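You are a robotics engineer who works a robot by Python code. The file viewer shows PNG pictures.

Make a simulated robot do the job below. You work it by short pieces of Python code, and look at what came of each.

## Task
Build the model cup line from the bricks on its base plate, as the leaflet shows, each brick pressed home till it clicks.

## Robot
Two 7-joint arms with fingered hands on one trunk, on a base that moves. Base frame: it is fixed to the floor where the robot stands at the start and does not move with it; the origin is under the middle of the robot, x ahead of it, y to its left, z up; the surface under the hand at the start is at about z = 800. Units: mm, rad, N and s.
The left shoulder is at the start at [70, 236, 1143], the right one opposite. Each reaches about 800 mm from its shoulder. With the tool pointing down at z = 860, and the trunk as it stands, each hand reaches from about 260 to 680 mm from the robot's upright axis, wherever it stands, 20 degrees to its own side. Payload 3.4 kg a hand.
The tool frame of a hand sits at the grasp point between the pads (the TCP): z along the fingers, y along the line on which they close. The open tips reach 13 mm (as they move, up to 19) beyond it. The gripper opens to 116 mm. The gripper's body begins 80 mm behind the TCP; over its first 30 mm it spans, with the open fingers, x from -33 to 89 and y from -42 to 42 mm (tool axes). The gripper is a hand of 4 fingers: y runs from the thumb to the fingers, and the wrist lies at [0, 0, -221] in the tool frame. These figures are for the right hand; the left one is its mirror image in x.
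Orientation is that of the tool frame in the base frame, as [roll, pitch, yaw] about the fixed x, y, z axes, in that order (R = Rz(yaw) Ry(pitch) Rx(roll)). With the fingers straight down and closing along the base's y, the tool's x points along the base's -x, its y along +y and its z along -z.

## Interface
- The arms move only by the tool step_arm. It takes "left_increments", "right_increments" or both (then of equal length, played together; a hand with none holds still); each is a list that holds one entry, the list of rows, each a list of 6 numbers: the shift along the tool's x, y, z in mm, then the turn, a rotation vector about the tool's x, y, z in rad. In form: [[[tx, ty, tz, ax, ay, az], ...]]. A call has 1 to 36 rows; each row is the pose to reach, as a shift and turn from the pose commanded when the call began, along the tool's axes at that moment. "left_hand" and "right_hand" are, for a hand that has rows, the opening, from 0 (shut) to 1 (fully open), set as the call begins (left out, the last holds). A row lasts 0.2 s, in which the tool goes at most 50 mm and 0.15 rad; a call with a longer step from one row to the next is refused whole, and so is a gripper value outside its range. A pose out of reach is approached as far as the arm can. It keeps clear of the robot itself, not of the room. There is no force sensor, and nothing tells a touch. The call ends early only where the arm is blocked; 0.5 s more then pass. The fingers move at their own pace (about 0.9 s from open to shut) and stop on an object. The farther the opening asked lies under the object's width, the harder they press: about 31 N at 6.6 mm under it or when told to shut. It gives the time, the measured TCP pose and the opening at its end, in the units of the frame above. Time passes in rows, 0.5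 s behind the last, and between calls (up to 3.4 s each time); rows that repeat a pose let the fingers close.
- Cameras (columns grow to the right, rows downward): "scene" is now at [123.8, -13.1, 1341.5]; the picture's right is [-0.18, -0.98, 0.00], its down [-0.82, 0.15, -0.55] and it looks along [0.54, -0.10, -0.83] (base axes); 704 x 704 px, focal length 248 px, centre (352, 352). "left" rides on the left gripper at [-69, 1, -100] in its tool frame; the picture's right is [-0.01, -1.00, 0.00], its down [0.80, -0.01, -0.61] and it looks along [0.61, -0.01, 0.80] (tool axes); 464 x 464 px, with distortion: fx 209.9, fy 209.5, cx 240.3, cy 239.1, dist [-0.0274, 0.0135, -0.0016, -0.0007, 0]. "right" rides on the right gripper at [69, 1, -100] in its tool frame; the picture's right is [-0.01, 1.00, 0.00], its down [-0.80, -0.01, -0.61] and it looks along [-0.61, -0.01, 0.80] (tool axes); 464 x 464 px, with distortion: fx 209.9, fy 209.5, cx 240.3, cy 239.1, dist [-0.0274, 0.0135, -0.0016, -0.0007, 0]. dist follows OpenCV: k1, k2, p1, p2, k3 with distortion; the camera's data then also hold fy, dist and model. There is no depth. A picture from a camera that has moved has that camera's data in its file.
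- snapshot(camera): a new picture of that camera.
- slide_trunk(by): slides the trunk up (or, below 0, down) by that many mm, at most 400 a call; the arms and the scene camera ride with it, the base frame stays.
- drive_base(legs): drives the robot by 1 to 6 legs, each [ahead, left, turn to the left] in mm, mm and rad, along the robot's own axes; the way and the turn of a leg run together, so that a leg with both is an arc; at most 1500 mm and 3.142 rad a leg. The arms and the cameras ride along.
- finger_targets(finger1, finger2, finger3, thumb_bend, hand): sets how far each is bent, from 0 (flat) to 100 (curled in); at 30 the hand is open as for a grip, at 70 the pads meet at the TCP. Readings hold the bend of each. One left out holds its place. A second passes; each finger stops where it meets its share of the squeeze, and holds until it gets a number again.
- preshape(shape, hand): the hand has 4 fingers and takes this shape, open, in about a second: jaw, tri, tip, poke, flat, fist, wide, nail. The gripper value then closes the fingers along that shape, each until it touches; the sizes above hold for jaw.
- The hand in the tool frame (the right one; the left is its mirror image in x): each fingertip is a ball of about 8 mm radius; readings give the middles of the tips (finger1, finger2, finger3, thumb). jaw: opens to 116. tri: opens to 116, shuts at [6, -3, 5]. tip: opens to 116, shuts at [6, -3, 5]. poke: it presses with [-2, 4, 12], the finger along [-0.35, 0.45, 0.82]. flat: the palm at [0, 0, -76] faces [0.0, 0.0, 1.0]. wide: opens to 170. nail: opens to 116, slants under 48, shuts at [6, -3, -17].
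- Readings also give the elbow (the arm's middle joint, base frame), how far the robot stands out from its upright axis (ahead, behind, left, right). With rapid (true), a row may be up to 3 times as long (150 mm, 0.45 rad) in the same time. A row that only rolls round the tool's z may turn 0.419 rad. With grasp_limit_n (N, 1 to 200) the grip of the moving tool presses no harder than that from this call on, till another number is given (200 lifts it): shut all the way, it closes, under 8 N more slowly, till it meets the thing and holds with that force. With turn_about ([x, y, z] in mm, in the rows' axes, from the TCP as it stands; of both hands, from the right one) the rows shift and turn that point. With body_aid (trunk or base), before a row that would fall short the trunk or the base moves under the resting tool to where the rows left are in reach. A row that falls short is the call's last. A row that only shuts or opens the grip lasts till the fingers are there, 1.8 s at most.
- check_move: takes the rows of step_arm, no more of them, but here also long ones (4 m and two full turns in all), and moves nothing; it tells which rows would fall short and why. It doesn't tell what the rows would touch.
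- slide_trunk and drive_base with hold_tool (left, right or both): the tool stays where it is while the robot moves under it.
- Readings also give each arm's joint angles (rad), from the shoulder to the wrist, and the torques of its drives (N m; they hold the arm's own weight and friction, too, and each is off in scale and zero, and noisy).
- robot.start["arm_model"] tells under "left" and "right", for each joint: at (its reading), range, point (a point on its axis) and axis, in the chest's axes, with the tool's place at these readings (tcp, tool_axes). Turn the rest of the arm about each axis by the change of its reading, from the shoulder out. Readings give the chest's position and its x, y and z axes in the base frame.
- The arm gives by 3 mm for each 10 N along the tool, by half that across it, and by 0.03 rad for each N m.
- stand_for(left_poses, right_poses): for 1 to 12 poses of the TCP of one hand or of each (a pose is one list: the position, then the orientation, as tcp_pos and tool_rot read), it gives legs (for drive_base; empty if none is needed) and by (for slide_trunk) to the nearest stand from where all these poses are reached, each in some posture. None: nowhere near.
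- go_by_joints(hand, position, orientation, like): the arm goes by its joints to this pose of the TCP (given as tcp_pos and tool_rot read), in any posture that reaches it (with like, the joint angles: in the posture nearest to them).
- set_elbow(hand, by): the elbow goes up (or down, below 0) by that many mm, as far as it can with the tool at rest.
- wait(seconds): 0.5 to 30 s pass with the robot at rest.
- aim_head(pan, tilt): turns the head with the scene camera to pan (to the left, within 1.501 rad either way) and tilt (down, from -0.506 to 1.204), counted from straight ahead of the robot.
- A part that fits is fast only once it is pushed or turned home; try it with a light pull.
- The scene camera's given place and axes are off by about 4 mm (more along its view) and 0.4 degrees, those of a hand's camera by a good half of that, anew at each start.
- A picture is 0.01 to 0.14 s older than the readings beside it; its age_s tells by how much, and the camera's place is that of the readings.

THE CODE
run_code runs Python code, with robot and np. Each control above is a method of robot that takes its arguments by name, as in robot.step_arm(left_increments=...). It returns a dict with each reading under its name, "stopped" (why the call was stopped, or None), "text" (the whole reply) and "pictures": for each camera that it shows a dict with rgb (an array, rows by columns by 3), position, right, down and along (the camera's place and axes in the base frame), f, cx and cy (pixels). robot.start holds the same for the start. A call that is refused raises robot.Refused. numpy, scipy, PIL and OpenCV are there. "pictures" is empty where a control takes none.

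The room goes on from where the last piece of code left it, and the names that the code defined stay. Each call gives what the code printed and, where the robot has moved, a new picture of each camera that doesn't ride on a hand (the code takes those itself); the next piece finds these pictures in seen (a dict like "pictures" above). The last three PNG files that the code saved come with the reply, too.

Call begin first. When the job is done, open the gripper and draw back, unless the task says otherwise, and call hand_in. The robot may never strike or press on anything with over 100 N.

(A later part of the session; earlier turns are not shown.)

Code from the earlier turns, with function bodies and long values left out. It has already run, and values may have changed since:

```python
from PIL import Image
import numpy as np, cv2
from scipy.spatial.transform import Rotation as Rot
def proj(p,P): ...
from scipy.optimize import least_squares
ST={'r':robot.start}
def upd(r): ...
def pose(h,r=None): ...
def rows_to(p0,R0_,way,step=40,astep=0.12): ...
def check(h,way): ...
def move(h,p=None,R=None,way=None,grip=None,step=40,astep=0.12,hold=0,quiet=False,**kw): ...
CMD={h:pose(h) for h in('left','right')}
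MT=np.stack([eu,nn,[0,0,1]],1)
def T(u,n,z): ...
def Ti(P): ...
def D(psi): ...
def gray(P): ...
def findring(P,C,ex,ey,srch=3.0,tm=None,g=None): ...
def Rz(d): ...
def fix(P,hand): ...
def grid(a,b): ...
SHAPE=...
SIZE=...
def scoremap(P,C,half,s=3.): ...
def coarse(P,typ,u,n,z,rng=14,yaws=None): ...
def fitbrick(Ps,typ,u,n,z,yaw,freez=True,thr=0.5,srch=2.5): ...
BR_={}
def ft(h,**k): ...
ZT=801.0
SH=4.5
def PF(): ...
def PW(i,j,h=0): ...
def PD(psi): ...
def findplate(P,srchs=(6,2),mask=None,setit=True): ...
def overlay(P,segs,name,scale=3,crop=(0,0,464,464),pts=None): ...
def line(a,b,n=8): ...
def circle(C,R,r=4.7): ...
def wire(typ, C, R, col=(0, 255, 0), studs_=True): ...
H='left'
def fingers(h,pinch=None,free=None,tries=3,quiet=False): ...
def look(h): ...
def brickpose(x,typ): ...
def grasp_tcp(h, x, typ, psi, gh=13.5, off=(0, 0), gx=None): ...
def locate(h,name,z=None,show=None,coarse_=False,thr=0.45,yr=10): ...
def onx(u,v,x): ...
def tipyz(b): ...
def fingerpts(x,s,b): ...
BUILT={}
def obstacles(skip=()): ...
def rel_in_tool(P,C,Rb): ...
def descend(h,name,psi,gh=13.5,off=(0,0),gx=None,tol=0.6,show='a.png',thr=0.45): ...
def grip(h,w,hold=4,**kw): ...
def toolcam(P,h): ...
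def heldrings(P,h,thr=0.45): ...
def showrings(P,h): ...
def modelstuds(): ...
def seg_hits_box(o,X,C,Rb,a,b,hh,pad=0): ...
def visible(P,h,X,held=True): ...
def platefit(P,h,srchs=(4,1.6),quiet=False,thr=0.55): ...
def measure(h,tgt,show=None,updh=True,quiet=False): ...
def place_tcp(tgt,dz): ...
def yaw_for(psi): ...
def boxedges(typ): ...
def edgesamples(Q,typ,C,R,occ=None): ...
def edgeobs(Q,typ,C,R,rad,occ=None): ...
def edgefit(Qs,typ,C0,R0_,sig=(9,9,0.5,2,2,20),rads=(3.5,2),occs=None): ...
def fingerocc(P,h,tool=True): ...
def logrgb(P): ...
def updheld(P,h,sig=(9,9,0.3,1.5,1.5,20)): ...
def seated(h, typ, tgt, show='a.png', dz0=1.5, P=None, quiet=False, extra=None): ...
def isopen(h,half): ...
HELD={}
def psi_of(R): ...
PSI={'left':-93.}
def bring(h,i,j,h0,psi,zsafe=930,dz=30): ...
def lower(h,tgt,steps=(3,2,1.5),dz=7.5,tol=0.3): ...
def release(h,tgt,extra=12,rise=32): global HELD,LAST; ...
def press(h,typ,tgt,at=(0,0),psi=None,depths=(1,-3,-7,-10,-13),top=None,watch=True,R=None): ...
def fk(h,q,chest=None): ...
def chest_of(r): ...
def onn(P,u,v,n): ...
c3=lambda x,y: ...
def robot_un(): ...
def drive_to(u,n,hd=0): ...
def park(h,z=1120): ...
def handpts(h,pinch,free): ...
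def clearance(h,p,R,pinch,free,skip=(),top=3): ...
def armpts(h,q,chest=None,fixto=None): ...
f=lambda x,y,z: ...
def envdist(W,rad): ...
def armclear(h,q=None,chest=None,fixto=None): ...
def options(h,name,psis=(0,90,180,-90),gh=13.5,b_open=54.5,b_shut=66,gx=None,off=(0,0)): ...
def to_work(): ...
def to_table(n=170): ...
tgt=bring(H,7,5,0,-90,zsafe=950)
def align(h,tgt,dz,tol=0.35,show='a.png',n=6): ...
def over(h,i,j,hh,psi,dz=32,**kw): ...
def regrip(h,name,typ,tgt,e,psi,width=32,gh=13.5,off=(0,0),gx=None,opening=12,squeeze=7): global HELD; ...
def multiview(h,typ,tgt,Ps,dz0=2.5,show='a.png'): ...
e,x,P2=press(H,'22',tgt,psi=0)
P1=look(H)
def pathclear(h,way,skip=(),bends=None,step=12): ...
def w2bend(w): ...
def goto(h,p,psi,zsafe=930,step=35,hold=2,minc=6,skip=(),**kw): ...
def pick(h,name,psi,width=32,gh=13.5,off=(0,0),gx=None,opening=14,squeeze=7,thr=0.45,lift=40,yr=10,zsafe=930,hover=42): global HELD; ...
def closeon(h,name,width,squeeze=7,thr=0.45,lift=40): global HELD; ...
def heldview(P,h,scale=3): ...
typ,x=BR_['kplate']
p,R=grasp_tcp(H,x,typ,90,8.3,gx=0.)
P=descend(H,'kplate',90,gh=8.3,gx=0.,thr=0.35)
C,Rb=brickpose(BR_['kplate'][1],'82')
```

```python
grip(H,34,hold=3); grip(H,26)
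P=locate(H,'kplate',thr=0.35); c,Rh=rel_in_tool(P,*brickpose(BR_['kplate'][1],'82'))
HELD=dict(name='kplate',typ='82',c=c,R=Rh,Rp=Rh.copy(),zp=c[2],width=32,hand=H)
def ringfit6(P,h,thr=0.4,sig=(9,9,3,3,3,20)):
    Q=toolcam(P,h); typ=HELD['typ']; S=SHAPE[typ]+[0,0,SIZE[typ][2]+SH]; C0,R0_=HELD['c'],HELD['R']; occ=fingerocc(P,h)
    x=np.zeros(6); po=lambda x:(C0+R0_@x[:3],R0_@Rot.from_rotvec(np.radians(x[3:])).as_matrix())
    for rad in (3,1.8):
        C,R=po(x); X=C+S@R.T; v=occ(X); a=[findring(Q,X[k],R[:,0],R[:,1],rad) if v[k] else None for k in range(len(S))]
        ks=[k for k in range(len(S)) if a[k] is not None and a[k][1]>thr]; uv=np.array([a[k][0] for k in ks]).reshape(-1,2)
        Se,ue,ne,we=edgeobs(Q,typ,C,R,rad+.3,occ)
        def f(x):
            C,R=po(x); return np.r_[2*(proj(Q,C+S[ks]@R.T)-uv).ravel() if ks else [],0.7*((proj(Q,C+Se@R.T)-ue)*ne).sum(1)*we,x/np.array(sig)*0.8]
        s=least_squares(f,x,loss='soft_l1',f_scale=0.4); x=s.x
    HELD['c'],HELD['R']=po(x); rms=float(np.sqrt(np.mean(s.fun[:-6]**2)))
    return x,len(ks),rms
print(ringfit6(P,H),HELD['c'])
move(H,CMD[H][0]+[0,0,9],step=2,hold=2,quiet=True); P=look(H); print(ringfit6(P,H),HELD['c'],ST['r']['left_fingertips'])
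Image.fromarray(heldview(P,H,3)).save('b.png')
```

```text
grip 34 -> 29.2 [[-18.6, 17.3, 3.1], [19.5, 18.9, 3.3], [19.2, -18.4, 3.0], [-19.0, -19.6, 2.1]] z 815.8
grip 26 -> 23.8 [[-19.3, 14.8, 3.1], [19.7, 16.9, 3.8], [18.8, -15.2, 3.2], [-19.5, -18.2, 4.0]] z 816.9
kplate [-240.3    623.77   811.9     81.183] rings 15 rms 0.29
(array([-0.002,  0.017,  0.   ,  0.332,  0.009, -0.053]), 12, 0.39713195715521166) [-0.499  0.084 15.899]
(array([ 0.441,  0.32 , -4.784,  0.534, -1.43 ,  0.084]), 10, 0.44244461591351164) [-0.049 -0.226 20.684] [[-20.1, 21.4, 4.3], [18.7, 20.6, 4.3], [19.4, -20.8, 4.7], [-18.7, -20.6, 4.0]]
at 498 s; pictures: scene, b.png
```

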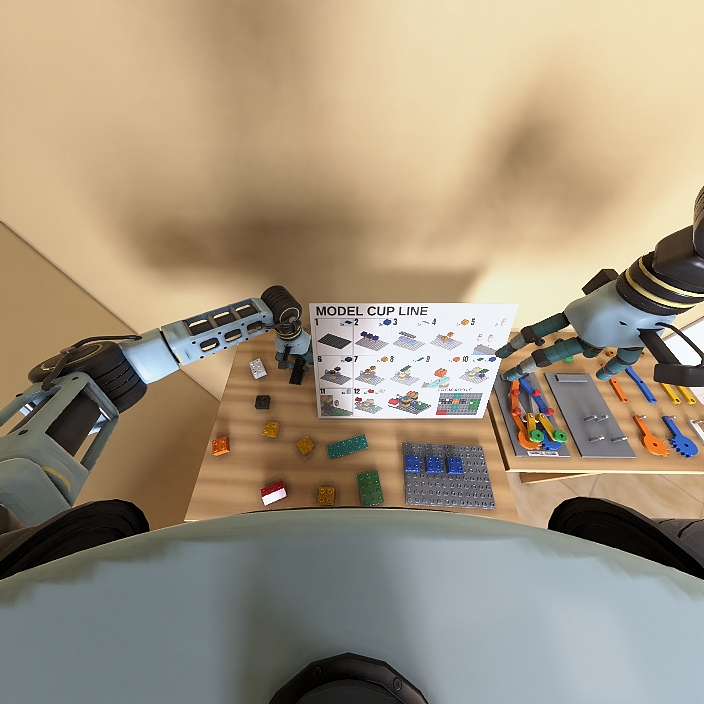

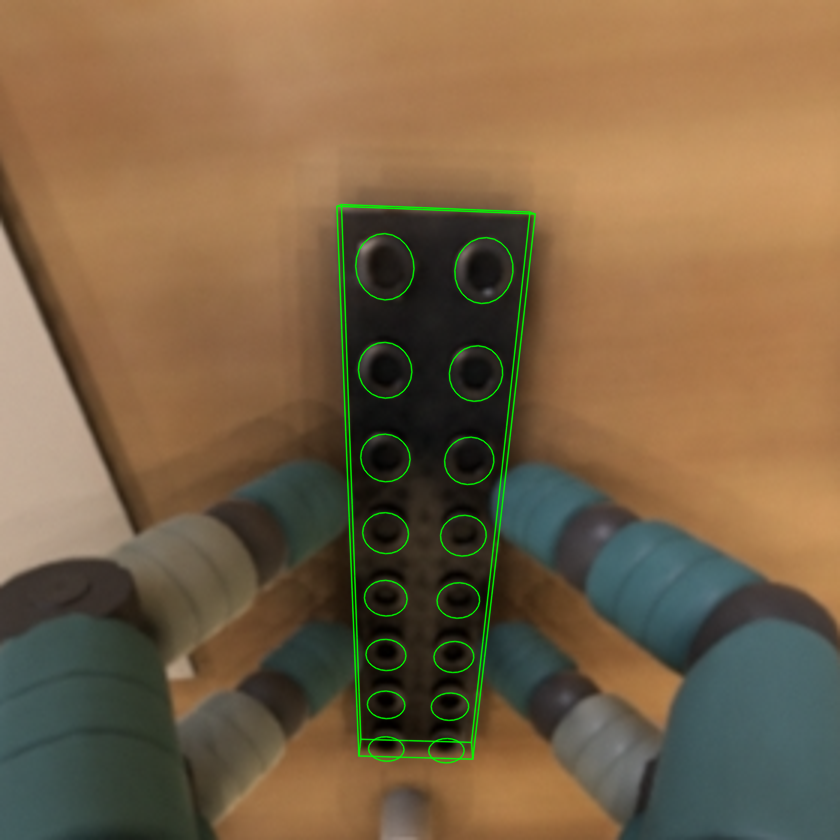

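```python
HELD={}
grip(H,44)
def freepose(h,name):
    # pose of a loose plate in the tool frame, by its own rings and edges
    global HELD
    P=locate(h,name,thr=0.35); typ=BR_[name][0]; c,Rh=rel_in_tool(P,*brickpose(BR_[name][1],typ))
    HELD=dict(name=name,typ=typ,c=c,R=Rh,Rp=Rh.copy(),zp=c[2],hand=h); o=ringfit6(P,h,sig=(9,9,9,0.5,0.5,20)); out=HELD; HELD={}
    print('   in tool',out['c'],'yaw',round(float(np.degrees(np.arctan2(out['R'][1,0],out['R'][0,0]))),1),o[1:],'cmd z',round(CMD[h][0][2],1),'read',P['tcp'][0][2]); return out,P
F,P=freepose(H,'kplate')
typ,x=BR_['kplate']; p,R=grasp_tcp(H,x,typ,90,8.3,gx=0.)
move(H,np.r_[p[:2]+(CMD[H][0]-pose(H)[0])[:2],CMD[H][0][2]-(F['c'][2]-15.0)],R,step=3,hold=3,quiet=True)
F,P=freepose(H,'kplate')
move(H,CMD[H][0]-[0,0,F['c'][2]-13.4],step=3,hold=3,quiet=True)
F,P=freepose(H,'kplate')
ims=[]
for w in (35,30):
    grip(H,w,grasp_limit_n=8); F,P=freepose(H,'kplate'); ims.append(overlay(P,[],None,4,(150,140,330,300)))
Image.fromarray(np.hstack(ims)).save('a.png')
```

```text
grip 44 -> 44.4 [[-19.2, 30.0, 4.9], [18.9, 29.8, 4.3], [18.9, -30.5, 4.9], [-19.9, -30.1, 4.3]] z 822.6
kplate [-240.297  622.44   811.9     81.342] rings 16 rms 0.25
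   in tool [ 0.105  0.22  22.059] yaw 1.5 (16, 0.4282556225792396) cmd z 821.7 read 822.6
kplate [-239.863  624.14   811.9     81.43 ] rings 16 rms 0.21
   in tool [ 0.374 -0.098 14.921] yaw -0.1 (16, 0.39201621112121426) cmd z 814.6 read 815.4
kplate [-240.659  623.925  811.9     81.383] rings 16 rms 0.22
   in tool [ 0.311 -0.491 12.946] yaw -0.1 (16, 0.3301289180968658) cmd z 813.1 read 813.1
grip 35 -> 34.0 [[-19.0, 25.6, 4.7], [19.5, 24.8, 4.2], [18.9, -24.6, 5.4], [-19.3, -26.5, 5.4]] z 813.3
kplate [-239.981  623.628  811.9     79.639] rings 16 rms 0.25
   in tool [ 0.354  0.11  13.428] yaw 1.7 (16, 0.42544260941462586) cmd z 813.1 read 813.3
grip 30 -> 25.5 [[-18.7, 18.7, 4.5], [19.4, 20.3, 3.9], [18.8, -16.5, 3.4], [-18.4, -20.1, 3.9]] z 816.4
kplate [-239.085  624.449  811.9     79.989] rings 15 rms 0.23
   in tool [ 0.095 -0.361 16.307] yaw 1.2 (15, 0.468408726863972) cmd z 813.1 read 816.4
at 505 s; pictures: scene, a.png
```

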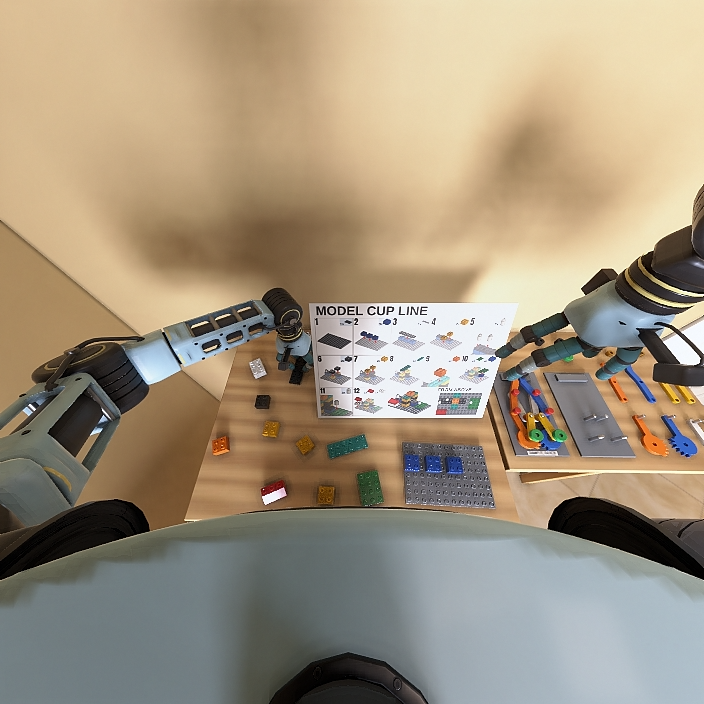

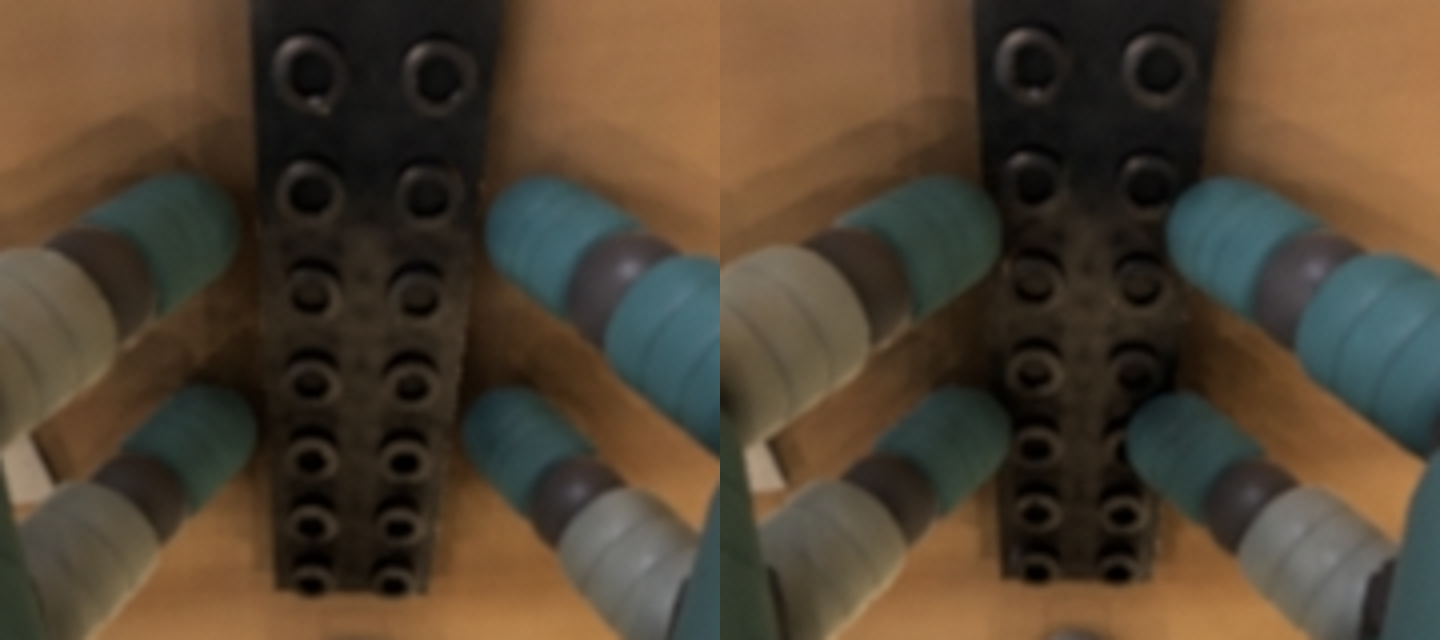

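```python
grip(H,44,grasp_limit_n=200)
move(H,CMD[H][0]+[0,0,32],step=8,hold=1,quiet=True)
print(clearance(H,*CMD[H],30,30,('kplate',)))
r=upd(robot.preshape(shape='nail',hand=H)); print(r['text'][:600])
ims=[]
for w in (42,32,42):
    grip(H,w,hold=5); P=look(H); ims.append(overlay(P,[],None,3,(110,140,370,340)))
Image.fromarray(np.hstack(ims[:2])).save('a.png')
```

```text
grip 44 -> 44.6 [[-18.7, 29.6, 5.3], [18.9, 29.4, 5.6], [19.2, -29.8, 4.3], [-19.4, -30.4, 5.1]] z 813.2
[(14.8, 'leaflet'), (27.4, 'white'), (64.8, 'prop')]
time: 508.7
left_tcp_pos: [667.1, 15.7, 847.3]
left_tool_rot: [3.141, 0.0, -0.497]
left_gripper_width: 114.6
left_shape: nail
left_bend: [31.0, 31.0, 31.0, 30.0]
left_fingertips: [[-18.7, 64.1, 4.7], [19.6, 64.3, 4.5], [19.0, -64.0, 5.0], [-19.1, -65.3, 4.7]]
left_joint angles: [1.037, 0.599, -1.372, 1.539, -2.005, 1.445, 2.347]
left_joint torques: [12.54, 0.16, 5.64, 3.23, 0.0, 0.05, -0.1]
left_elbow: [554.5, 298.3, 1118.3]
right_tcp_pos: [350.2, -335.7, 1120.3]
right_tool_rot: [-3.141, -0.002, 2.796]
right_gripper_width: 114.9
right_shape: jaw
right_bend: [30.0, 30.0, 30.0, 30.0]
right_finge
grip 42 -> 41.4 [[-19.2, 27.7, -15.1], [18.8, 27.3, -14.3], [19.2, -26.2, -16.1], [-18.4, -26.8, -14.2]] z 847.2
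grip 32 -> 31.6 [[-18.2, 24.2, -17.6], [19.2, 23.5, -17.1], [19.6, -24.3, -17.2], [-19.7, -24.4, -16.4]] z 847.2
grip 42 -> 42.0 [[-18.9, 26.4, -14.8], [18.6, 27.0, -15.4], [19.0, -26.1, -15.1], [-19.7, -27.3, -14.7]] z 847.2
at 515 s; pictures: scene, a.png
```

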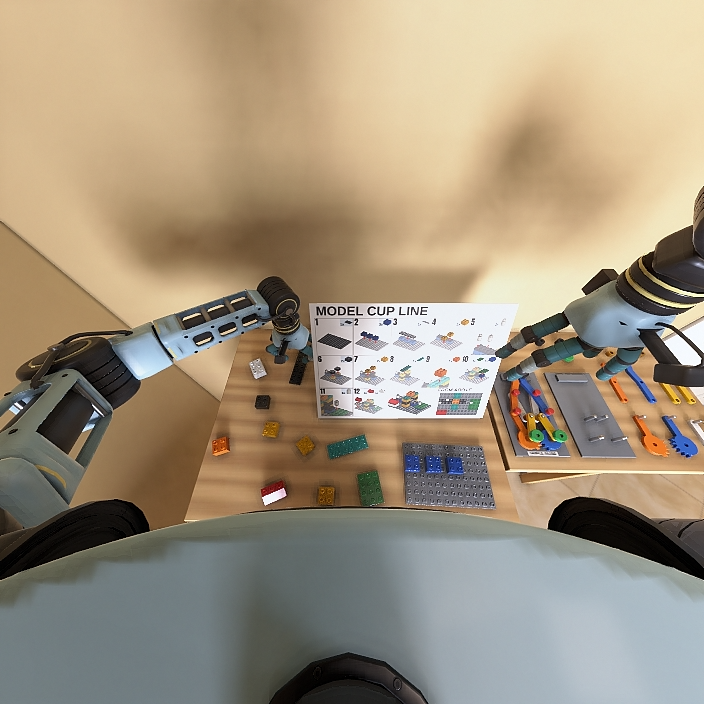

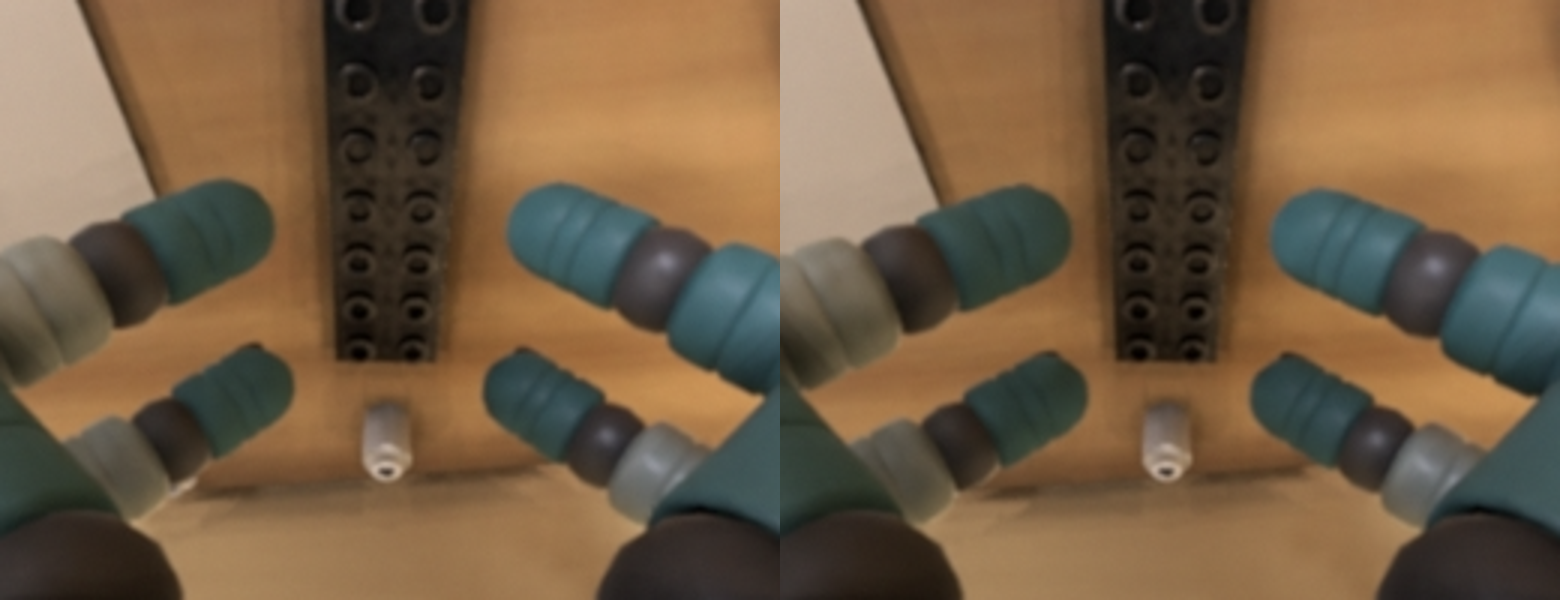

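```python
F,P=freepose(H,'kplate')
def centre(h,name,cz,cx=0.,n=3):
    for it in range(n):
        F,P=freepose(h,name); p,R=CMD[h]; yw=np.degrees(np.arctan2(F['R'][1,0],F['R'][0,0])); yw=(yw+45)%90-45
        d=F['c']-[cx,0,cz]
        if abs(d[0])<0.8 and abs(d[1])<0.5 and abs(d[2])<0.5 and abs(yw)<0.5: break
        move(h,p+R@(d*[0.8,0.8,1]),Rz(-yw*0.9)@R,step=6,hold=3,quiet=True)
    return F,P
F,P=centre(H,'kplate',12)
F,P=centre(H,'kplate',-2)
for k in range(4):
    r=move(H,CMD[H][0]-[0,0,1.8],step=2,hold=2,quiet=True); F,P=freepose(H,'kplate'); print(r['left_joint torques'][:4],r['left_fingertips'])
overlay(P,[],'a.png',4,(110,140,370,340));
```

```text
kplate [-238.853  623.07   811.9     80.004] rings 16 rms 0.58
   in tool [-0.511  0.296 44.582] yaw 1.2 (16, 0.43242995483772473) cmd z 845.1 read 847.2
kplate [-238.852  623.071  811.9     80.002] rings 16 rms 0.59
   in tool [-0.524  0.291 44.552] yaw 1.2 (16, 0.45078420589275275) cmd z 845.1 read 847.2
kplate [-239.204  623.509  811.9     80.122] rings 16 rms 0.15
   in tool [ 0.159 -0.006 13.07 ] yaw 0.2 (16, 0.45366272235961586) cmd z 812.5 read 813.4
kplate [-240.299  623.783  811.9     80.077] rings 16 rms 0.28
   in tool [ 0.265  0.507 11.421] yaw 0.2 (16, 0.5251580343824878) cmd z 811.5 read 812.1
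kplate [-239.824  625.134  811.9     80.028] rings 16 rms 0.6
   in tool [ 0.156 -0.172 12.859] yaw -0.3 (16, 0.30894339924676484) cmd z 812.1 read 815.0
kplate [-238.909  624.103  811.9     79.891] rings 16 rms 0.17
   in tool [ 0.348  0.303 -2.711] yaw 0.2 (16, 0.36777617138906) cmd z 797.2 read 798.0
kplate [-240.765  623.013  811.9     79.933] rings 16 rms 0.15
   in tool [-0.518  0.285 -1.556] yaw 0.2 (16, 0.34160235240939424) cmd z 797.9 read 798.8
kplate [-239.885  623.429  811.9     79.912] rings 16 rms 0.14
   in tool [-0.297  0.515 -3.318] yaw 0.2 (16, 0.4069882339251426) cmd z 796.1 read 797.2
[11.96, -0.06, 5.92, 3.02] [[-18.9, 26.4, -14.8], [18.6, 27.0, -15.4], [19.0, -26.1, -15.1], [-19.7, -27.3, -14.7]]
kplate [-241.017  623.815  811.9     79.923] rings 16 rms 0.15
   in tool [-0.246 -0.054 -4.936] yaw 0.2 (16, 0.3919796296403475) cmd z 794.3 read 795.4
[12.09, 0.61, 6.03, 3.12] [[-18.9, 26.4, -14.8], [18.6, 27.0, -15.4], [19.0, -26.1, -15.1], [-19.7, -27.3, -14.7]]
kplate [-238.645  622.767  811.9     79.882] rings 16 rms 0.22
   in tool [-0.109 -0.096 -6.408] yaw 0.3 (16, 0.362451482804006) cmd z 792.5 read 794.5
[11.72, -0.04, 5.57, 3.13] [[-18.9, 26.4, -14.8], [18.6, 27.0, -15.4], [19.0, -26.1, -15.1], [-19.7, -27.3, -14.7]]
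kplate [-238.658  622.815  811.9     79.926] rings 16 rms 0.23
   in tool [-0.175 -0.06  -6.726] yaw 0.2 (16, 0.39049519251195863) cmd z 790.7 read 794.2
[9.91, -0.15, 4.22, 2.59] [[-19.4, 26.5, -15.6], [18.6, 27.0, -15.4], [19.0, -26.1, -15.1], [-19.7, -27.3, -14.7]]
at 523 s; pictures: scene, a.png
```

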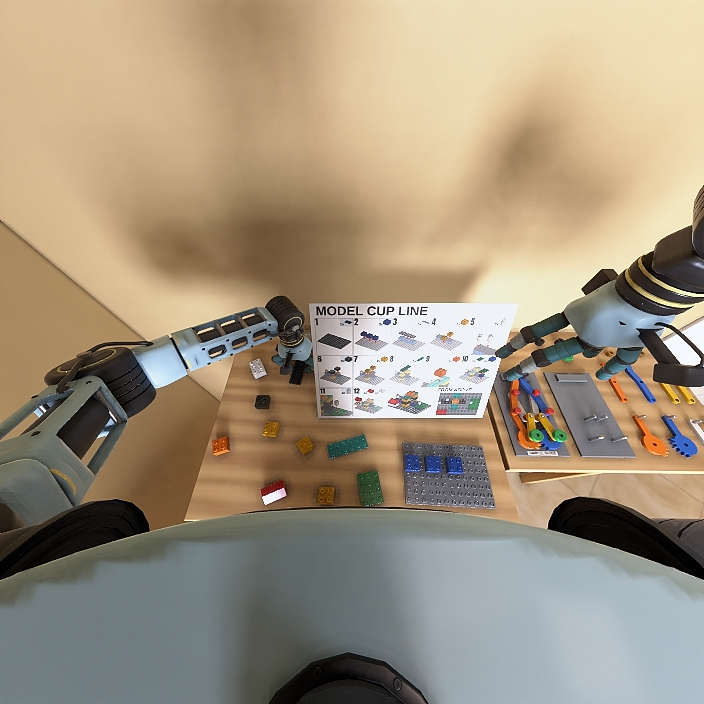

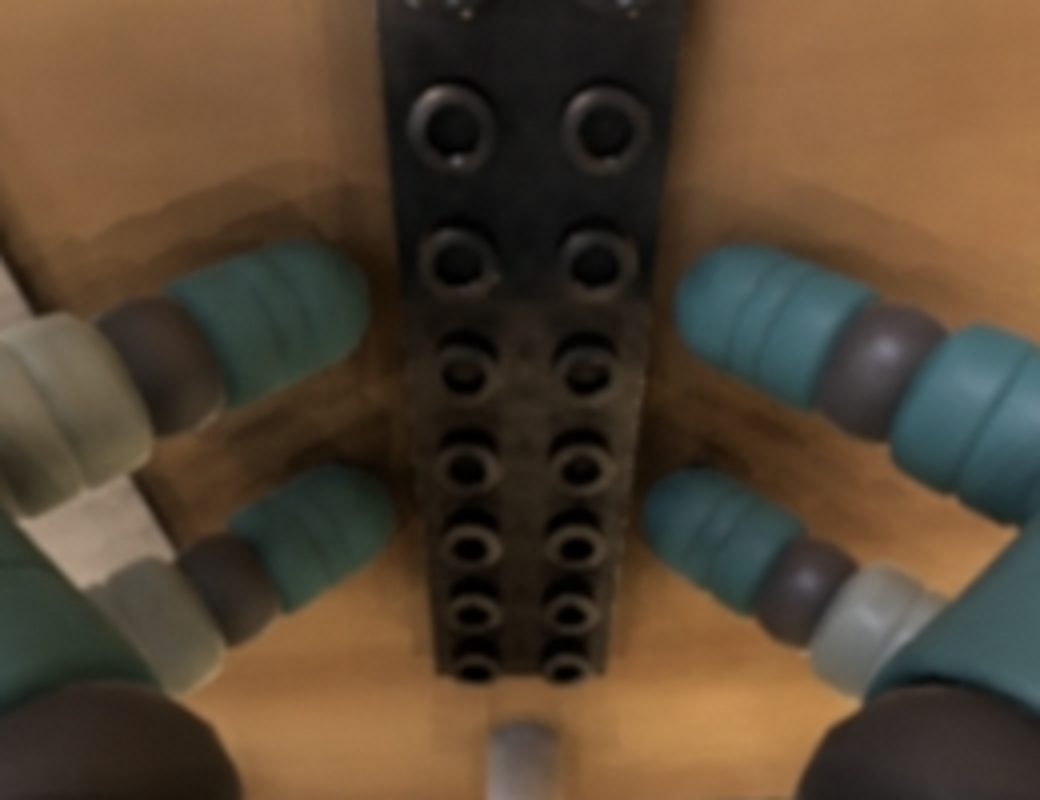

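```python
grip(H,0,hold=8,grasp_limit_n=5); F,P=freepose(H,'kplate'); im1=overlay(P,[],None,3,(110,140,370,340))
HELD=F; HELD['width']=32
move(H,CMD[H][0]+[0,0,11],step=8,hold=3,quiet=True); P=look(H); print(ringfit6(P,H),HELD['c'],ST['r']['left_fingertips'],ST['r']['left_gripper_width'],pose(H)[0])
im2=overlay(P,[],None,3,(110,140,370,340)); Image.fromarray(np.hstack([im1,im2])).save('a.png')
Image.fromarray(heldview(P,H,3)).save('b.png')
```

```text
grip 0 -> 25.7 [[-18.8, 19.4, -18.7], [18.6, 19.1, -19.3], [19.3, -18.6, -19.3], [-18.6, -19.2, -18.8]] z 793.7
kplate [-238.665  624.959  811.9     80.026] rings 16 rms 0.26
   in tool [ 0.156  0.536 -7.1  ] yaw 0.1 (16, 0.4134310085580464) cmd z 790.7 read 793.7
(array([ 0.178,  1.088, -5.497, -0.242, -3.787, -0.017]), 5, 0.6516890612216306) [ 0.382 -0.531 -1.602] [[-18.8, 7.5, -17.3], [18.4, 7.0, -17.3], [19.3, -6.9, -16.9], [-19.4, -6.2, -17.0]] 0.0 [667.7  15.1 803.7]
at 527 s; pictures: scene, a.png, b.png
```

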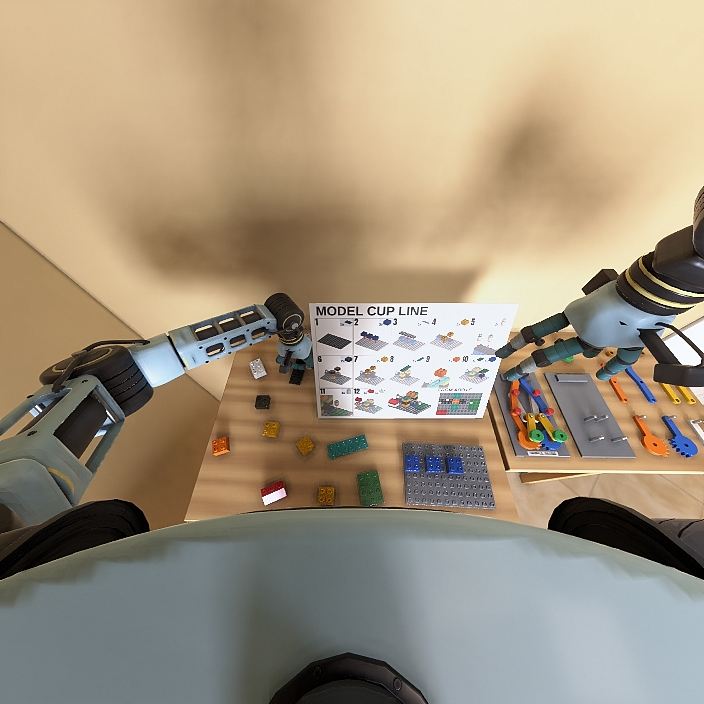

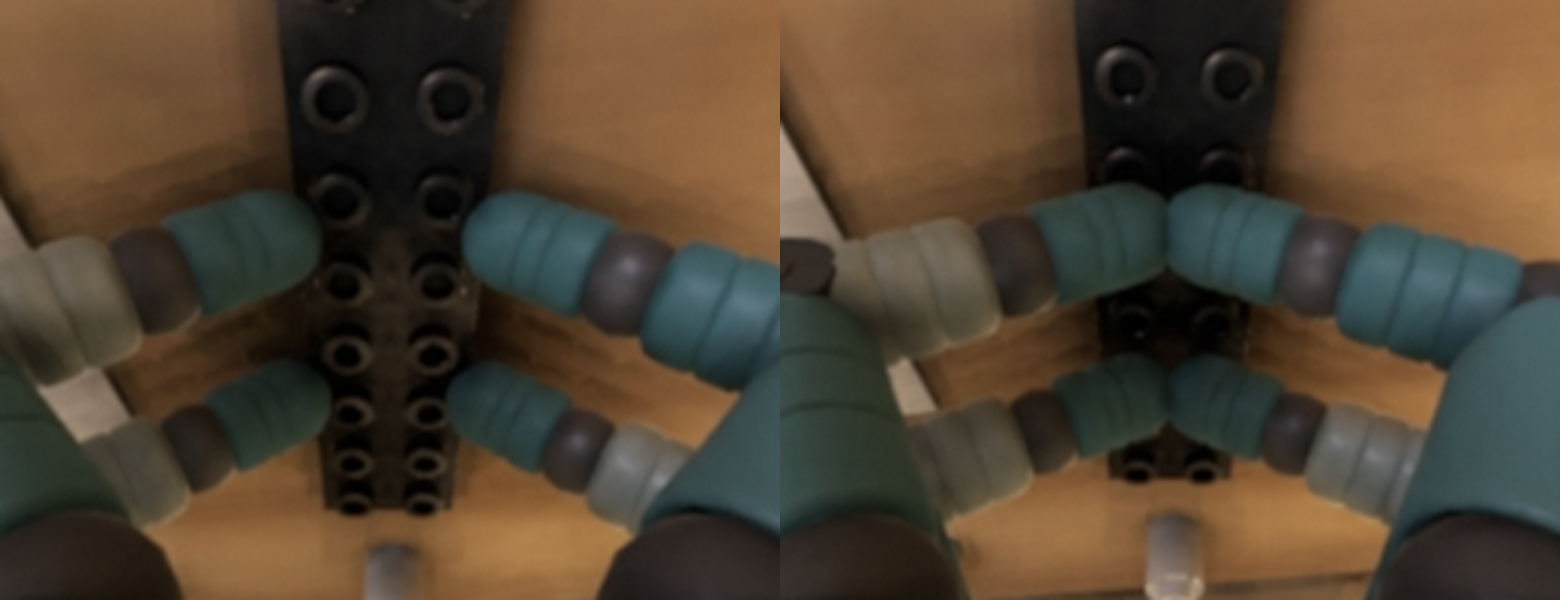

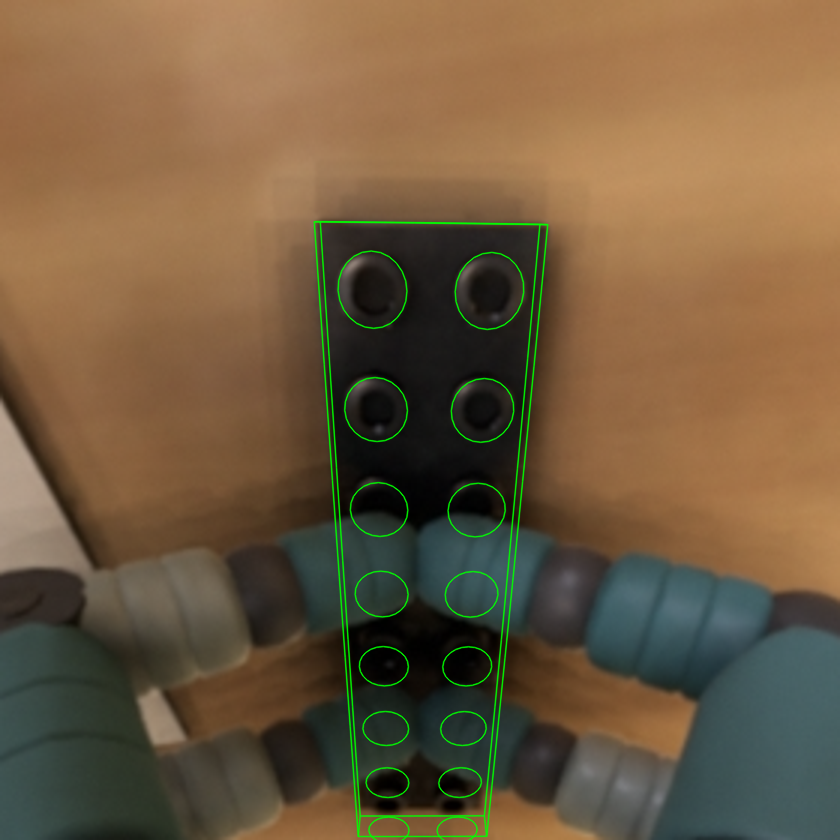

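```python
HELD={}
grip(H,42,grasp_limit_n=200)
move(H,CMD[H][0]+[0,0,45],step=8,hold=1,quiet=True)
r=upd(robot.preshape(shape='jaw',hand=H)); grip(H,37,hold=5)
F,P=centre(H,'kplate',24); F,P=centre(H,'kplate',14.5)
r=move(H,CMD[H][0]-[0,0,6],step=2,hold=2,quiet=True); F,P=freepose(H,'kplate'); print(r['left_joint torques'][:4],r['left_fingertips'])
grip(H,29,hold=10,grasp_limit_n=2); F,P=freepose(H,'kplate')
for k in range(4):
    r=move(H,CMD[H][0]+[0,0,2],step=1,hold=1,quiet=True); F,P=freepose(H,'kplate'); print(r['left_fingertips'])
overlay(P,[],'a.png',3,(110,140,370,340));
```

```text
grip 42 -> 41.0 [[-19.5, 27.2, -14.5], [19.0, 27.1, -14.1], [19.5, -27.4, -15.3], [-18.6, -27.2, -14.8]] z 803.5
grip 37 -> 37.0 [[-19.3, 26.7, 5.1], [19.7, 26.3, 4.9], [19.2, -26.8, 3.6], [-18.5, -26.4, 4.8]] z 847.2
kplate [-238.611  623.091  811.9     79.601] rings 16 rms 0.57
   in tool [-0.884 -0.219 45.704] yaw 0.5 (15, 0.3297069150107779) cmd z 846.7 read 847.2
kplate [-239.414  622.98   811.9     79.762] rings 16 rms 0.27
   in tool [ 0.725  0.108 24.702] yaw -0.0 (16, 0.39497001699785245) cmd z 825.0 read 824.8
kplate [-239.16   621.966  811.9     79.773] rings 16 rms 0.31
   in tool [-0.234  0.712 24.069] yaw -0.0 (16, 0.41823339742823856) cmd z 824.3 read 824.1
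kplate [-239.965  623.615  811.9     79.77 ] rings 16 rms 0.23
   in tool [ 0.643 -0.536 24.399] yaw -0.0 (16, 0.442033470490116) cmd z 824.2 read 824.7
kplate [-238.948  622.926  811.9     79.753] rings 16 rms 0.24
   in tool [-0.734 -0.283 14.143] yaw -0.0 (16, 0.3340098273131049) cmd z 814.3 read 814.7
kplate [-239.652  624.327  811.9     79.786] rings 16 rms 0.33
   in tool [-0.707 -0.158 12.305] yaw -0.1 (16, 0.28748388617668386) cmd z 808.3 read 813.9
[8.13, 0.92, 3.11, 2.17] [[-18.8, 25.6, 4.8], [19.7, 26.3, 4.9], [19.5, -26.0, 4.6], [-18.5, -26.4, 4.8]]
grip 29 -> 34.2 [[-19.2, 25.0, 5.8], [18.4, 23.0, 4.1], [19.0, -23.0, 3.8], [-19.0, -25.7, 4.5]] z 814.0
kplate [-239.021  624.301  811.9     79.425] rings 16 rms 0.33
   in tool [-0.781  0.351 12.416] yaw 0.3 (16, 0.3236760829751346) cmd z 808.3 read 814.0
kplate [-239.223  624.298  811.9     79.49 ] rings 16 rms 0.29
   in tool [-0.933  0.17  12.328] yaw 0.3 (16, 0.2893432487404896) cmd z 810.3 read 813.9
[[-18.7, 22.3, 3.8], [18.1, 21.8, 3.8], [19.1, -22.1, 3.4], [-18.3, -22.9, 4.2]]
kplate [-239.217  624.326  811.9     79.438] rings 16 rms 0.29
   in tool [-0.711  0.416 12.705] yaw 0.3 (16, 0.3587209420962997) cmd z 812.3 read 814.0
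[[-18.7, 22.3, 3.8], [18.1, 21.8, 3.8], [19.1, -22.1, 3.4], [-19.5, -22.8, 4.1]]
kplate [-238.583  622.611  811.9     79.054] rings 16 rms 0.21
   in tool [-0.768  0.247 14.143] yaw 0.7 (16, 0.3192095985682648) cmd z 814.3 read 815.2
[[-19.0, 20.1, 3.8], [20.0, 20.6, 4.5], [19.8, -21.5, 4.0], [-19.5, -22.8, 4.1]]
kplate [-239.237  623.455  811.9     79.048] rings 16 rms 0.2
   in tool [-0.812  0.172 16.006] yaw 0.7 (16, 0.32268714004366145) cmd z 816.3 read 816.8
[[-18.5, 21.3, 5.5], [19.2, 22.5, 3.8], [18.7, -22.1, 4.5], [-19.2, -23.4, 4.8]]
at 546 s; pictures: scene, a.png
```

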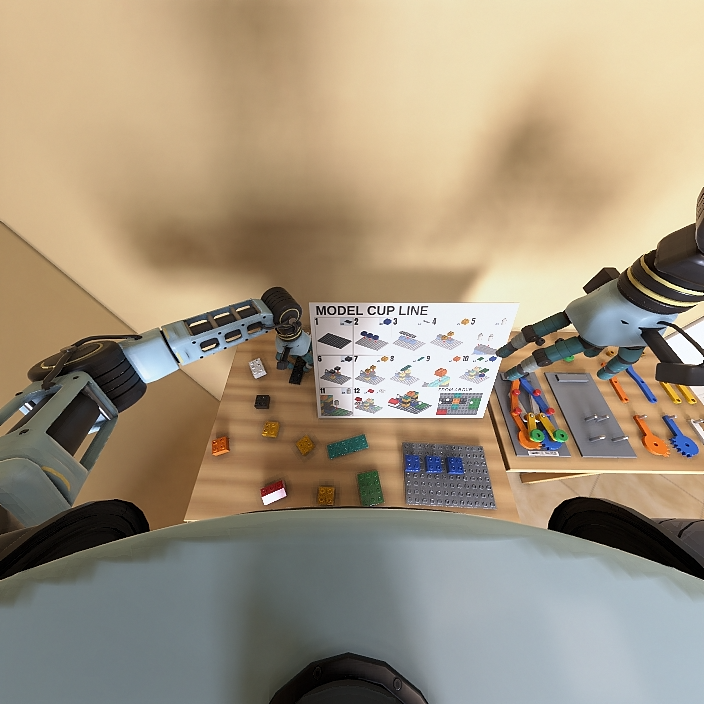

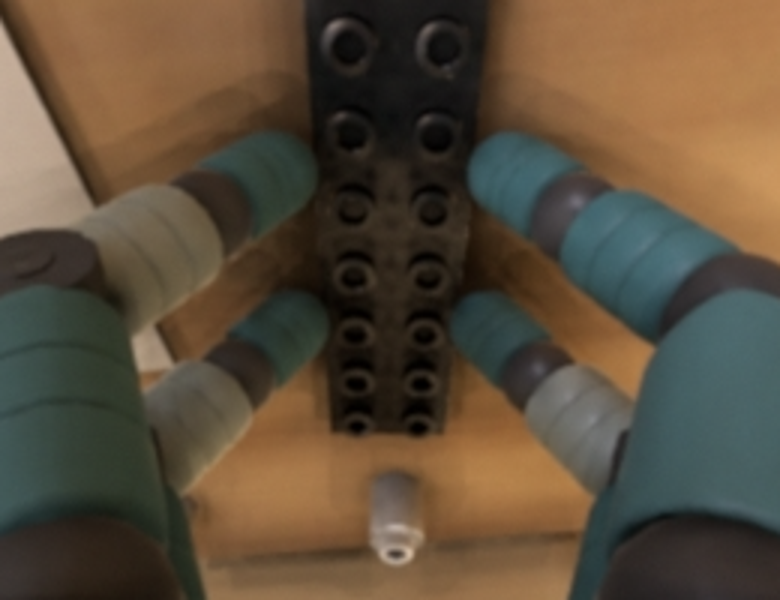

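```python
grip(H,44,grasp_limit_n=200); F,P=freepose(H,'kplate')
move(H,CMD[H][0]+[0,0,35],step=8,hold=1,quiet=True)
options(H,'white',psis=(90,270),gx=0.,b_shut=59); options(H,'white',psis=(90,270))
def putdown(h,u,n,yaw,psi,zsafe=880,extra=12,rise=40):
    global HELD
    R=D(psi); Rb=R@HELD['R']; y0=np.degrees(np.arctan2(*(MT.T@Rb)[[1,0],0]))
    p=T(u,n,ZT)-R@HELD['c']; bd=ST['r'][h+'_bend']; print('clearance there',clearance(h,p,R,bd[0]-5,min(bd[1],bd[0])-5,(HELD['name'],)),'yaw',round(y0,1))
    goto(h,p+[0,0,20],psi,zsafe,step=25,hold=3); bias=CMD[h][0]-pose(h)[0]
    move(h,p+bias*[1,1,.5]+[0,0,4],step=6,hold=1,quiet=True); move(h,p+bias*[1,1,.5]-[0,0,1.0],step=2,hold=2)
    name,typ=HELD['name'],HELD['typ']; w=HELD['width']; grip(h,w+extra); assert isopen(h,w/2-1); HELD={}
    BR_[name]=(typ,np.array([u,n,ZT+SIZE[typ][2]+SH,y0]))
    move(h,CMD[h][0]+[0,0,rise],step=8,hold=2,quiet=True); return locate(h,name,show='a.png',coarse_=True,thr=0.35)
print(check(H,[(T(-340,560,880),D(200)),(T(-345,335,880),D(180)),(T(-345,335,820),D(180))]))
```

```text
grip 44 -> 42.8 [[-18.8, 29.5, 5.0], [19.3, 29.7, 5.6], [18.4, -30.1, 4.9], [-20.0, -30.0, 4.3]] z 816.7
kplate [-239.235  623.483  811.9     79.056] rings 16 rms 0.19
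   in tool [-0.849  0.163 15.809] yaw 0.7 (16, 0.30584387315414624) cmd z 816.3 read 816.7
90 28 [(50.0, 'kplate'), (50.8, 'k1'), (55.9, 'wall')] [(50.2, 'k1')]
270 208 [(50.0, 'kplate'), (50.8, 'k1'), (97.6, 'wall')] [(50.2, 'k1')]
90 28 [(32.0, 'k1'), (38.8, 'kplate'), (72.4, 'wall')] [(31.3, 'k1')]
270 208 [(61.2, 'kplate'), (69.6, 'k1'), (81.0, 'wall')] [(64.2, 'kplate')]
left hand would fall short: row 2, 3 (row 2: joint 4 at its end (1 is at the shoulder); short by 69.0 mm and 0.105 rad; the last pose is in reach with the trunk moved by 50.0 mm; with body_aid the robot looks for a place from which the rows are in reach)
left fingertips at the last pose, as now bent (base frame): [[403.0, 190.0, 815.0], [439.0, 177.0, 815.0], [459.0, 234.0, 815.0], [424.0, 247.0, 815.0]]
at 549 s; pictures: scene
```

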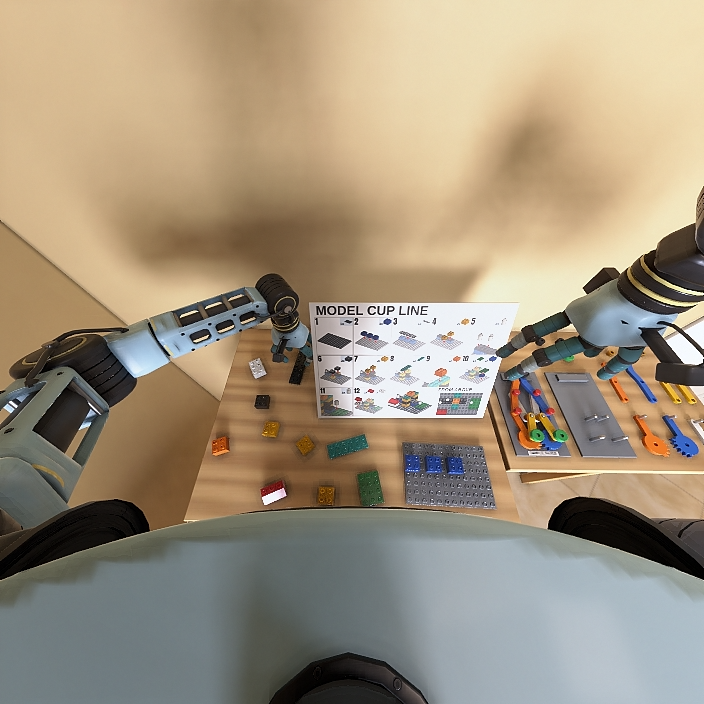

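```python
move(H,T(-300,615,860),quiet=True); PSI[H]=169
pick(H,'white',90,gx=0.,zsafe=870)
move(H,CMD[H][0]+[0,0,30],quiet=True)
drive_to(-100,60)
putdown(H,-350,335,90,0)
```

```text
left at [690.1 132.9 861.1] err [-0.8 -0.7 -0.4] rot err [ 0.001  0.002 -0.003] w 45.4
white [-359.127  605.794  824.7    -62.227] rings 6 rms 0.08
white [-359.055  606.67   824.7    -62.338] rings 6 rms 0.1
  off [0.085 0.924 0.   ] -0.28
white [-358.073  605.867  824.7    -62.227] rings 6 rms 0.12
  off [-0.207  0.02   0.8  ] 0.29
grip 34 -> 34.1 [[-19.2, 24.9, 5.0], [19.3, 24.1, 5.6], [19.4, -25.2, 5.1], [-18.7, -24.8, 5.1]] z 820.3
grip 25 -> 30.5 [[-18.9, 21.0, 3.6], [18.9, 21.5, 3.4], [19.2, -19.7, 4.7], [-19.4, -19.7, 3.4]] z 820.3
white [-358.517  604.863  824.7    -63.199] rings 6 rms 0.21
  held [-0.01  0.6  19.06] x [-0.4  0.2  0.2  0.7  0.4  0.2] rms 0.2 49
in hand [-0.007  0.598 19.057]
lifted [-0.062  0.699 19.173]
robot u,n [-104.   59.] heading -0.3 None
   chest [-100.9   56.2   -0.4]
clearance there [(15.6, 'red'), (21.8, 'orange'), (57.3, 'y3')] yaw -90.6
left at [434.1 215.3 841.3] err [ 1.2 -1.   1.1] rot err [0.007 0.003 0.004] w 30.4
left at [431.9 216.  818.4] err [ 0.2 -1.3 -0.2] rot err [0.007 0.003 0.004] w 30.4
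grip 44 -> 43.5 [[-19.2, 29.6, 5.2], [18.9, 30.4, 5.3], [19.6, -30.3, 5.6], [-19.3, -29.5, 5.0]] z 818.3
white [-349.051  336.814  824.7    -90.08 ] rings 6 rms 0.09
at 574 s; pictures: scene, b.png, a.png
```

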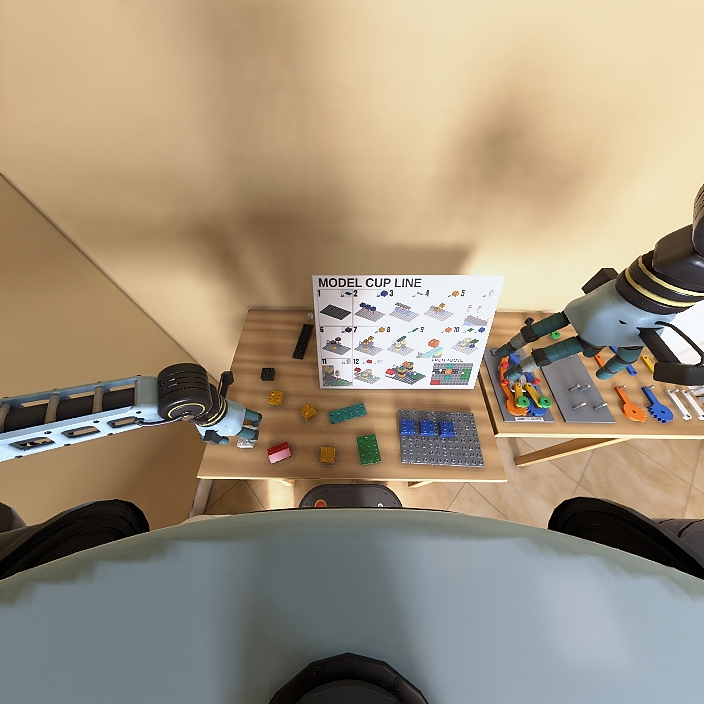

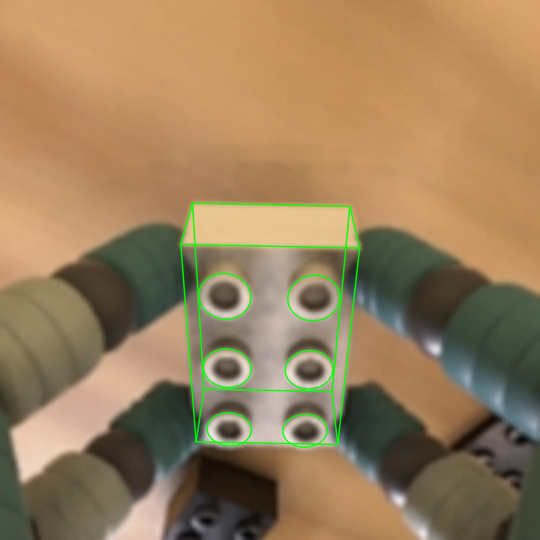

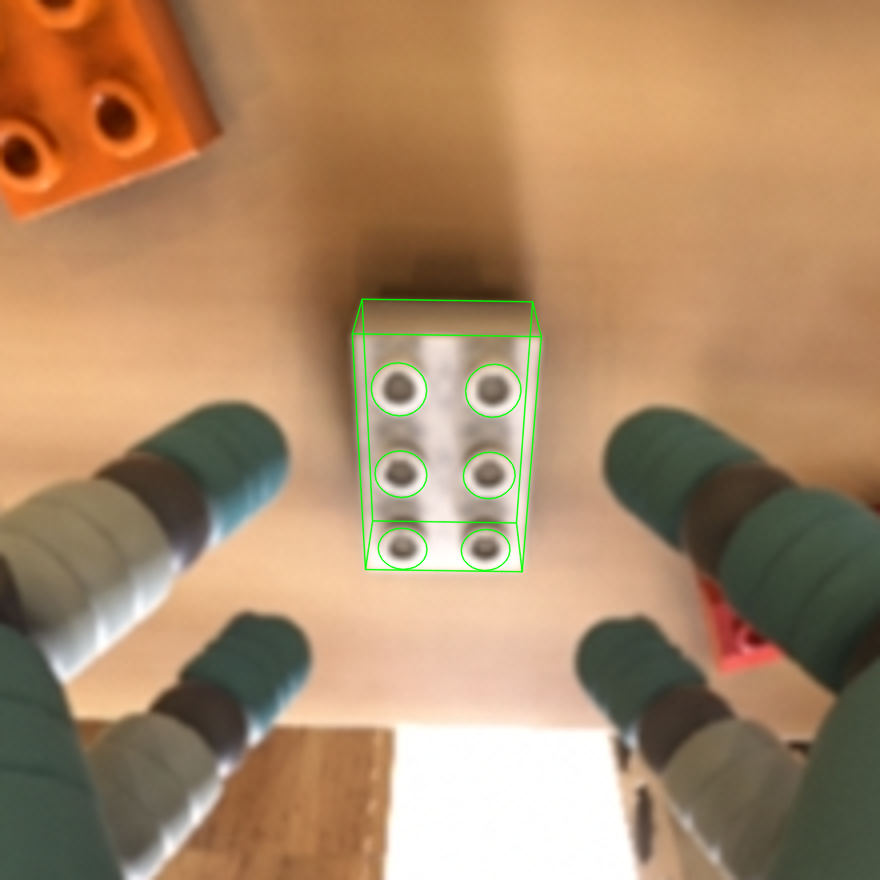

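```python
move(H,CMD[H][0]+[0,0,30],quiet=True)
drive_to(-100,120)
goto(H,T(-320,600,880),169,zsafe=890,grip=38/116,quiet=True)
typ,x=BR_['kplate']; p,R=grasp_tcp(H,x,typ,90,8.3,gx=0.)
goto(H,p+[0,0,25],90+x[3],zsafe=840,step=15); print(armclear(H))
F,P=centre(H,'kplate',24); F,P=centre(H,'kplate',13.6)
grip(H,31,hold=8,grasp_limit_n=2); F,P=freepose(H,'kplate')
def drag(h,name,u,n,dyaw=0,step=6):
    # slide the caged plate so that its middle goes to (u,n), turning by dyaw
    typ,x=BR_[name]; p,R=CMD[h]; C=T(x[0],x[1],p[2]); C2=T(u,n,p[2])
    move(h,C2+Rz(dyaw)@(p-C),Rz(dyaw)@R,step=step,astep=0.06,hold=2,quiet=True); PSI[h]+=dyaw
    x=x.copy(); x[0],x[1],x[3]=u,n,x[3]+dyaw; BR_[name]=(typ,x)
    P=locate(h,name,coarse_=True,thr=0.35,yr=6); F,P=freepose(h,name); print('   ',ST['r'][h+'_fingertips'])
    C,Rb=brickpose(BR_[name][1],typ); overlay(P,wire(typ,C,Rb),'a.png',2.5,(0,0,464,350)); return P
P=drag(H,'kplate',-275,624,0)
P=drag(H,'kplate',-320,630,-35)
```

```text
robot u,n [-97. 117.] heading -0.4 None
   chest [-97.6 119.1  -0.4]
  path clearance (13.0, 'leaflet', array([-239.,  623.,  849.]))
left at [668.7  16.1 838.1] err [ 1.1  0.5 -1.2] rot err [ 0.001 -0.001 -0.001] w 36.7
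[(14.1, 'leaflet'), (87.2, 'wall'), ('leftwall', 294)]
kplate [-240.253  622.511  811.9     79.039] rings 16 rms 0.39
   in tool [-2.093  0.165 36.527] yaw 0.0 (16, 0.4131808874036138) cmd z 839.3 read 838.1
kplate [-238.434  623.034  811.9     79.033] rings 16 rms 0.43
   in tool [ 0.586  0.269 25.388] yaw 0.0 (16, 0.532304744183125) cmd z 826.8 read 826.2
kplate [-238.927  622.467  811.9     79.034] rings 16 rms 0.45
   in tool [-0.056  0.291 24.28 ] yaw 0.0 (16, 0.43683237962236193) cmd z 825.4 read 823.7
kplate [-238.927  622.467  811.9     79.037] rings 16 rms 0.46
   in tool [-0.058  0.296 24.294] yaw 0.0 (16, 0.4511535249961375) cmd z 825.4 read 823.7
kplate [-238.956  623.249  811.9     79.034] rings 16 rms 0.44
   in tool [ 0.084 -0.168 14.006] yaw 0.0 (16, 0.387555754871209) cmd z 814.7 read 813.3
grip 31 -> 29.5 [[-19.2, 23.8, 5.4], [18.5, 24.0, 5.2], [18.8, -24.5, 4.3], [-19.1, -24.2, 4.7]] z 813.3
kplate [-238.464  623.078  811.9     78.631] rings 16 rms 0.42
   in tool [ 0.101  0.349 14.092] yaw 0.4 (16, 0.4112508163456166) cmd z 814.7 read 813.3
kplate [-273.928  623.284  811.9     78.63 ] rings 16 rms 0.13
kplate [-273.927  623.284  811.9     78.626] rings 16 rms 0.13
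   in tool [ 0.456  1.415 13.681] yaw 0.4 (16, 0.4439421749684416) cmd z 814.7 read 813.9
    [[-19.5, 23.1, 4.3], [18.5, 24.0, 5.2], [18.8, -24.5, 4.3], [-19.1, -24.2, 4.7]]
kplate [-318.942  632.661  811.9     46.497] rings 16 rms 0.2
kplate [-318.942  632.663  811.9     46.494] rings 16 rms 0.2
   in tool [ 1.975  0.63  13.566] yaw -2.4 (16, 0.35998258848728193) cmd z 814.7 read 814.0
    [[-19.2, 24.4, 3.8], [18.5, 24.0, 5.2], [19.8, -22.7, 4.1], [-19.4, -22.9, 4.7]]
at 596 s; pictures: scene, a.png
```

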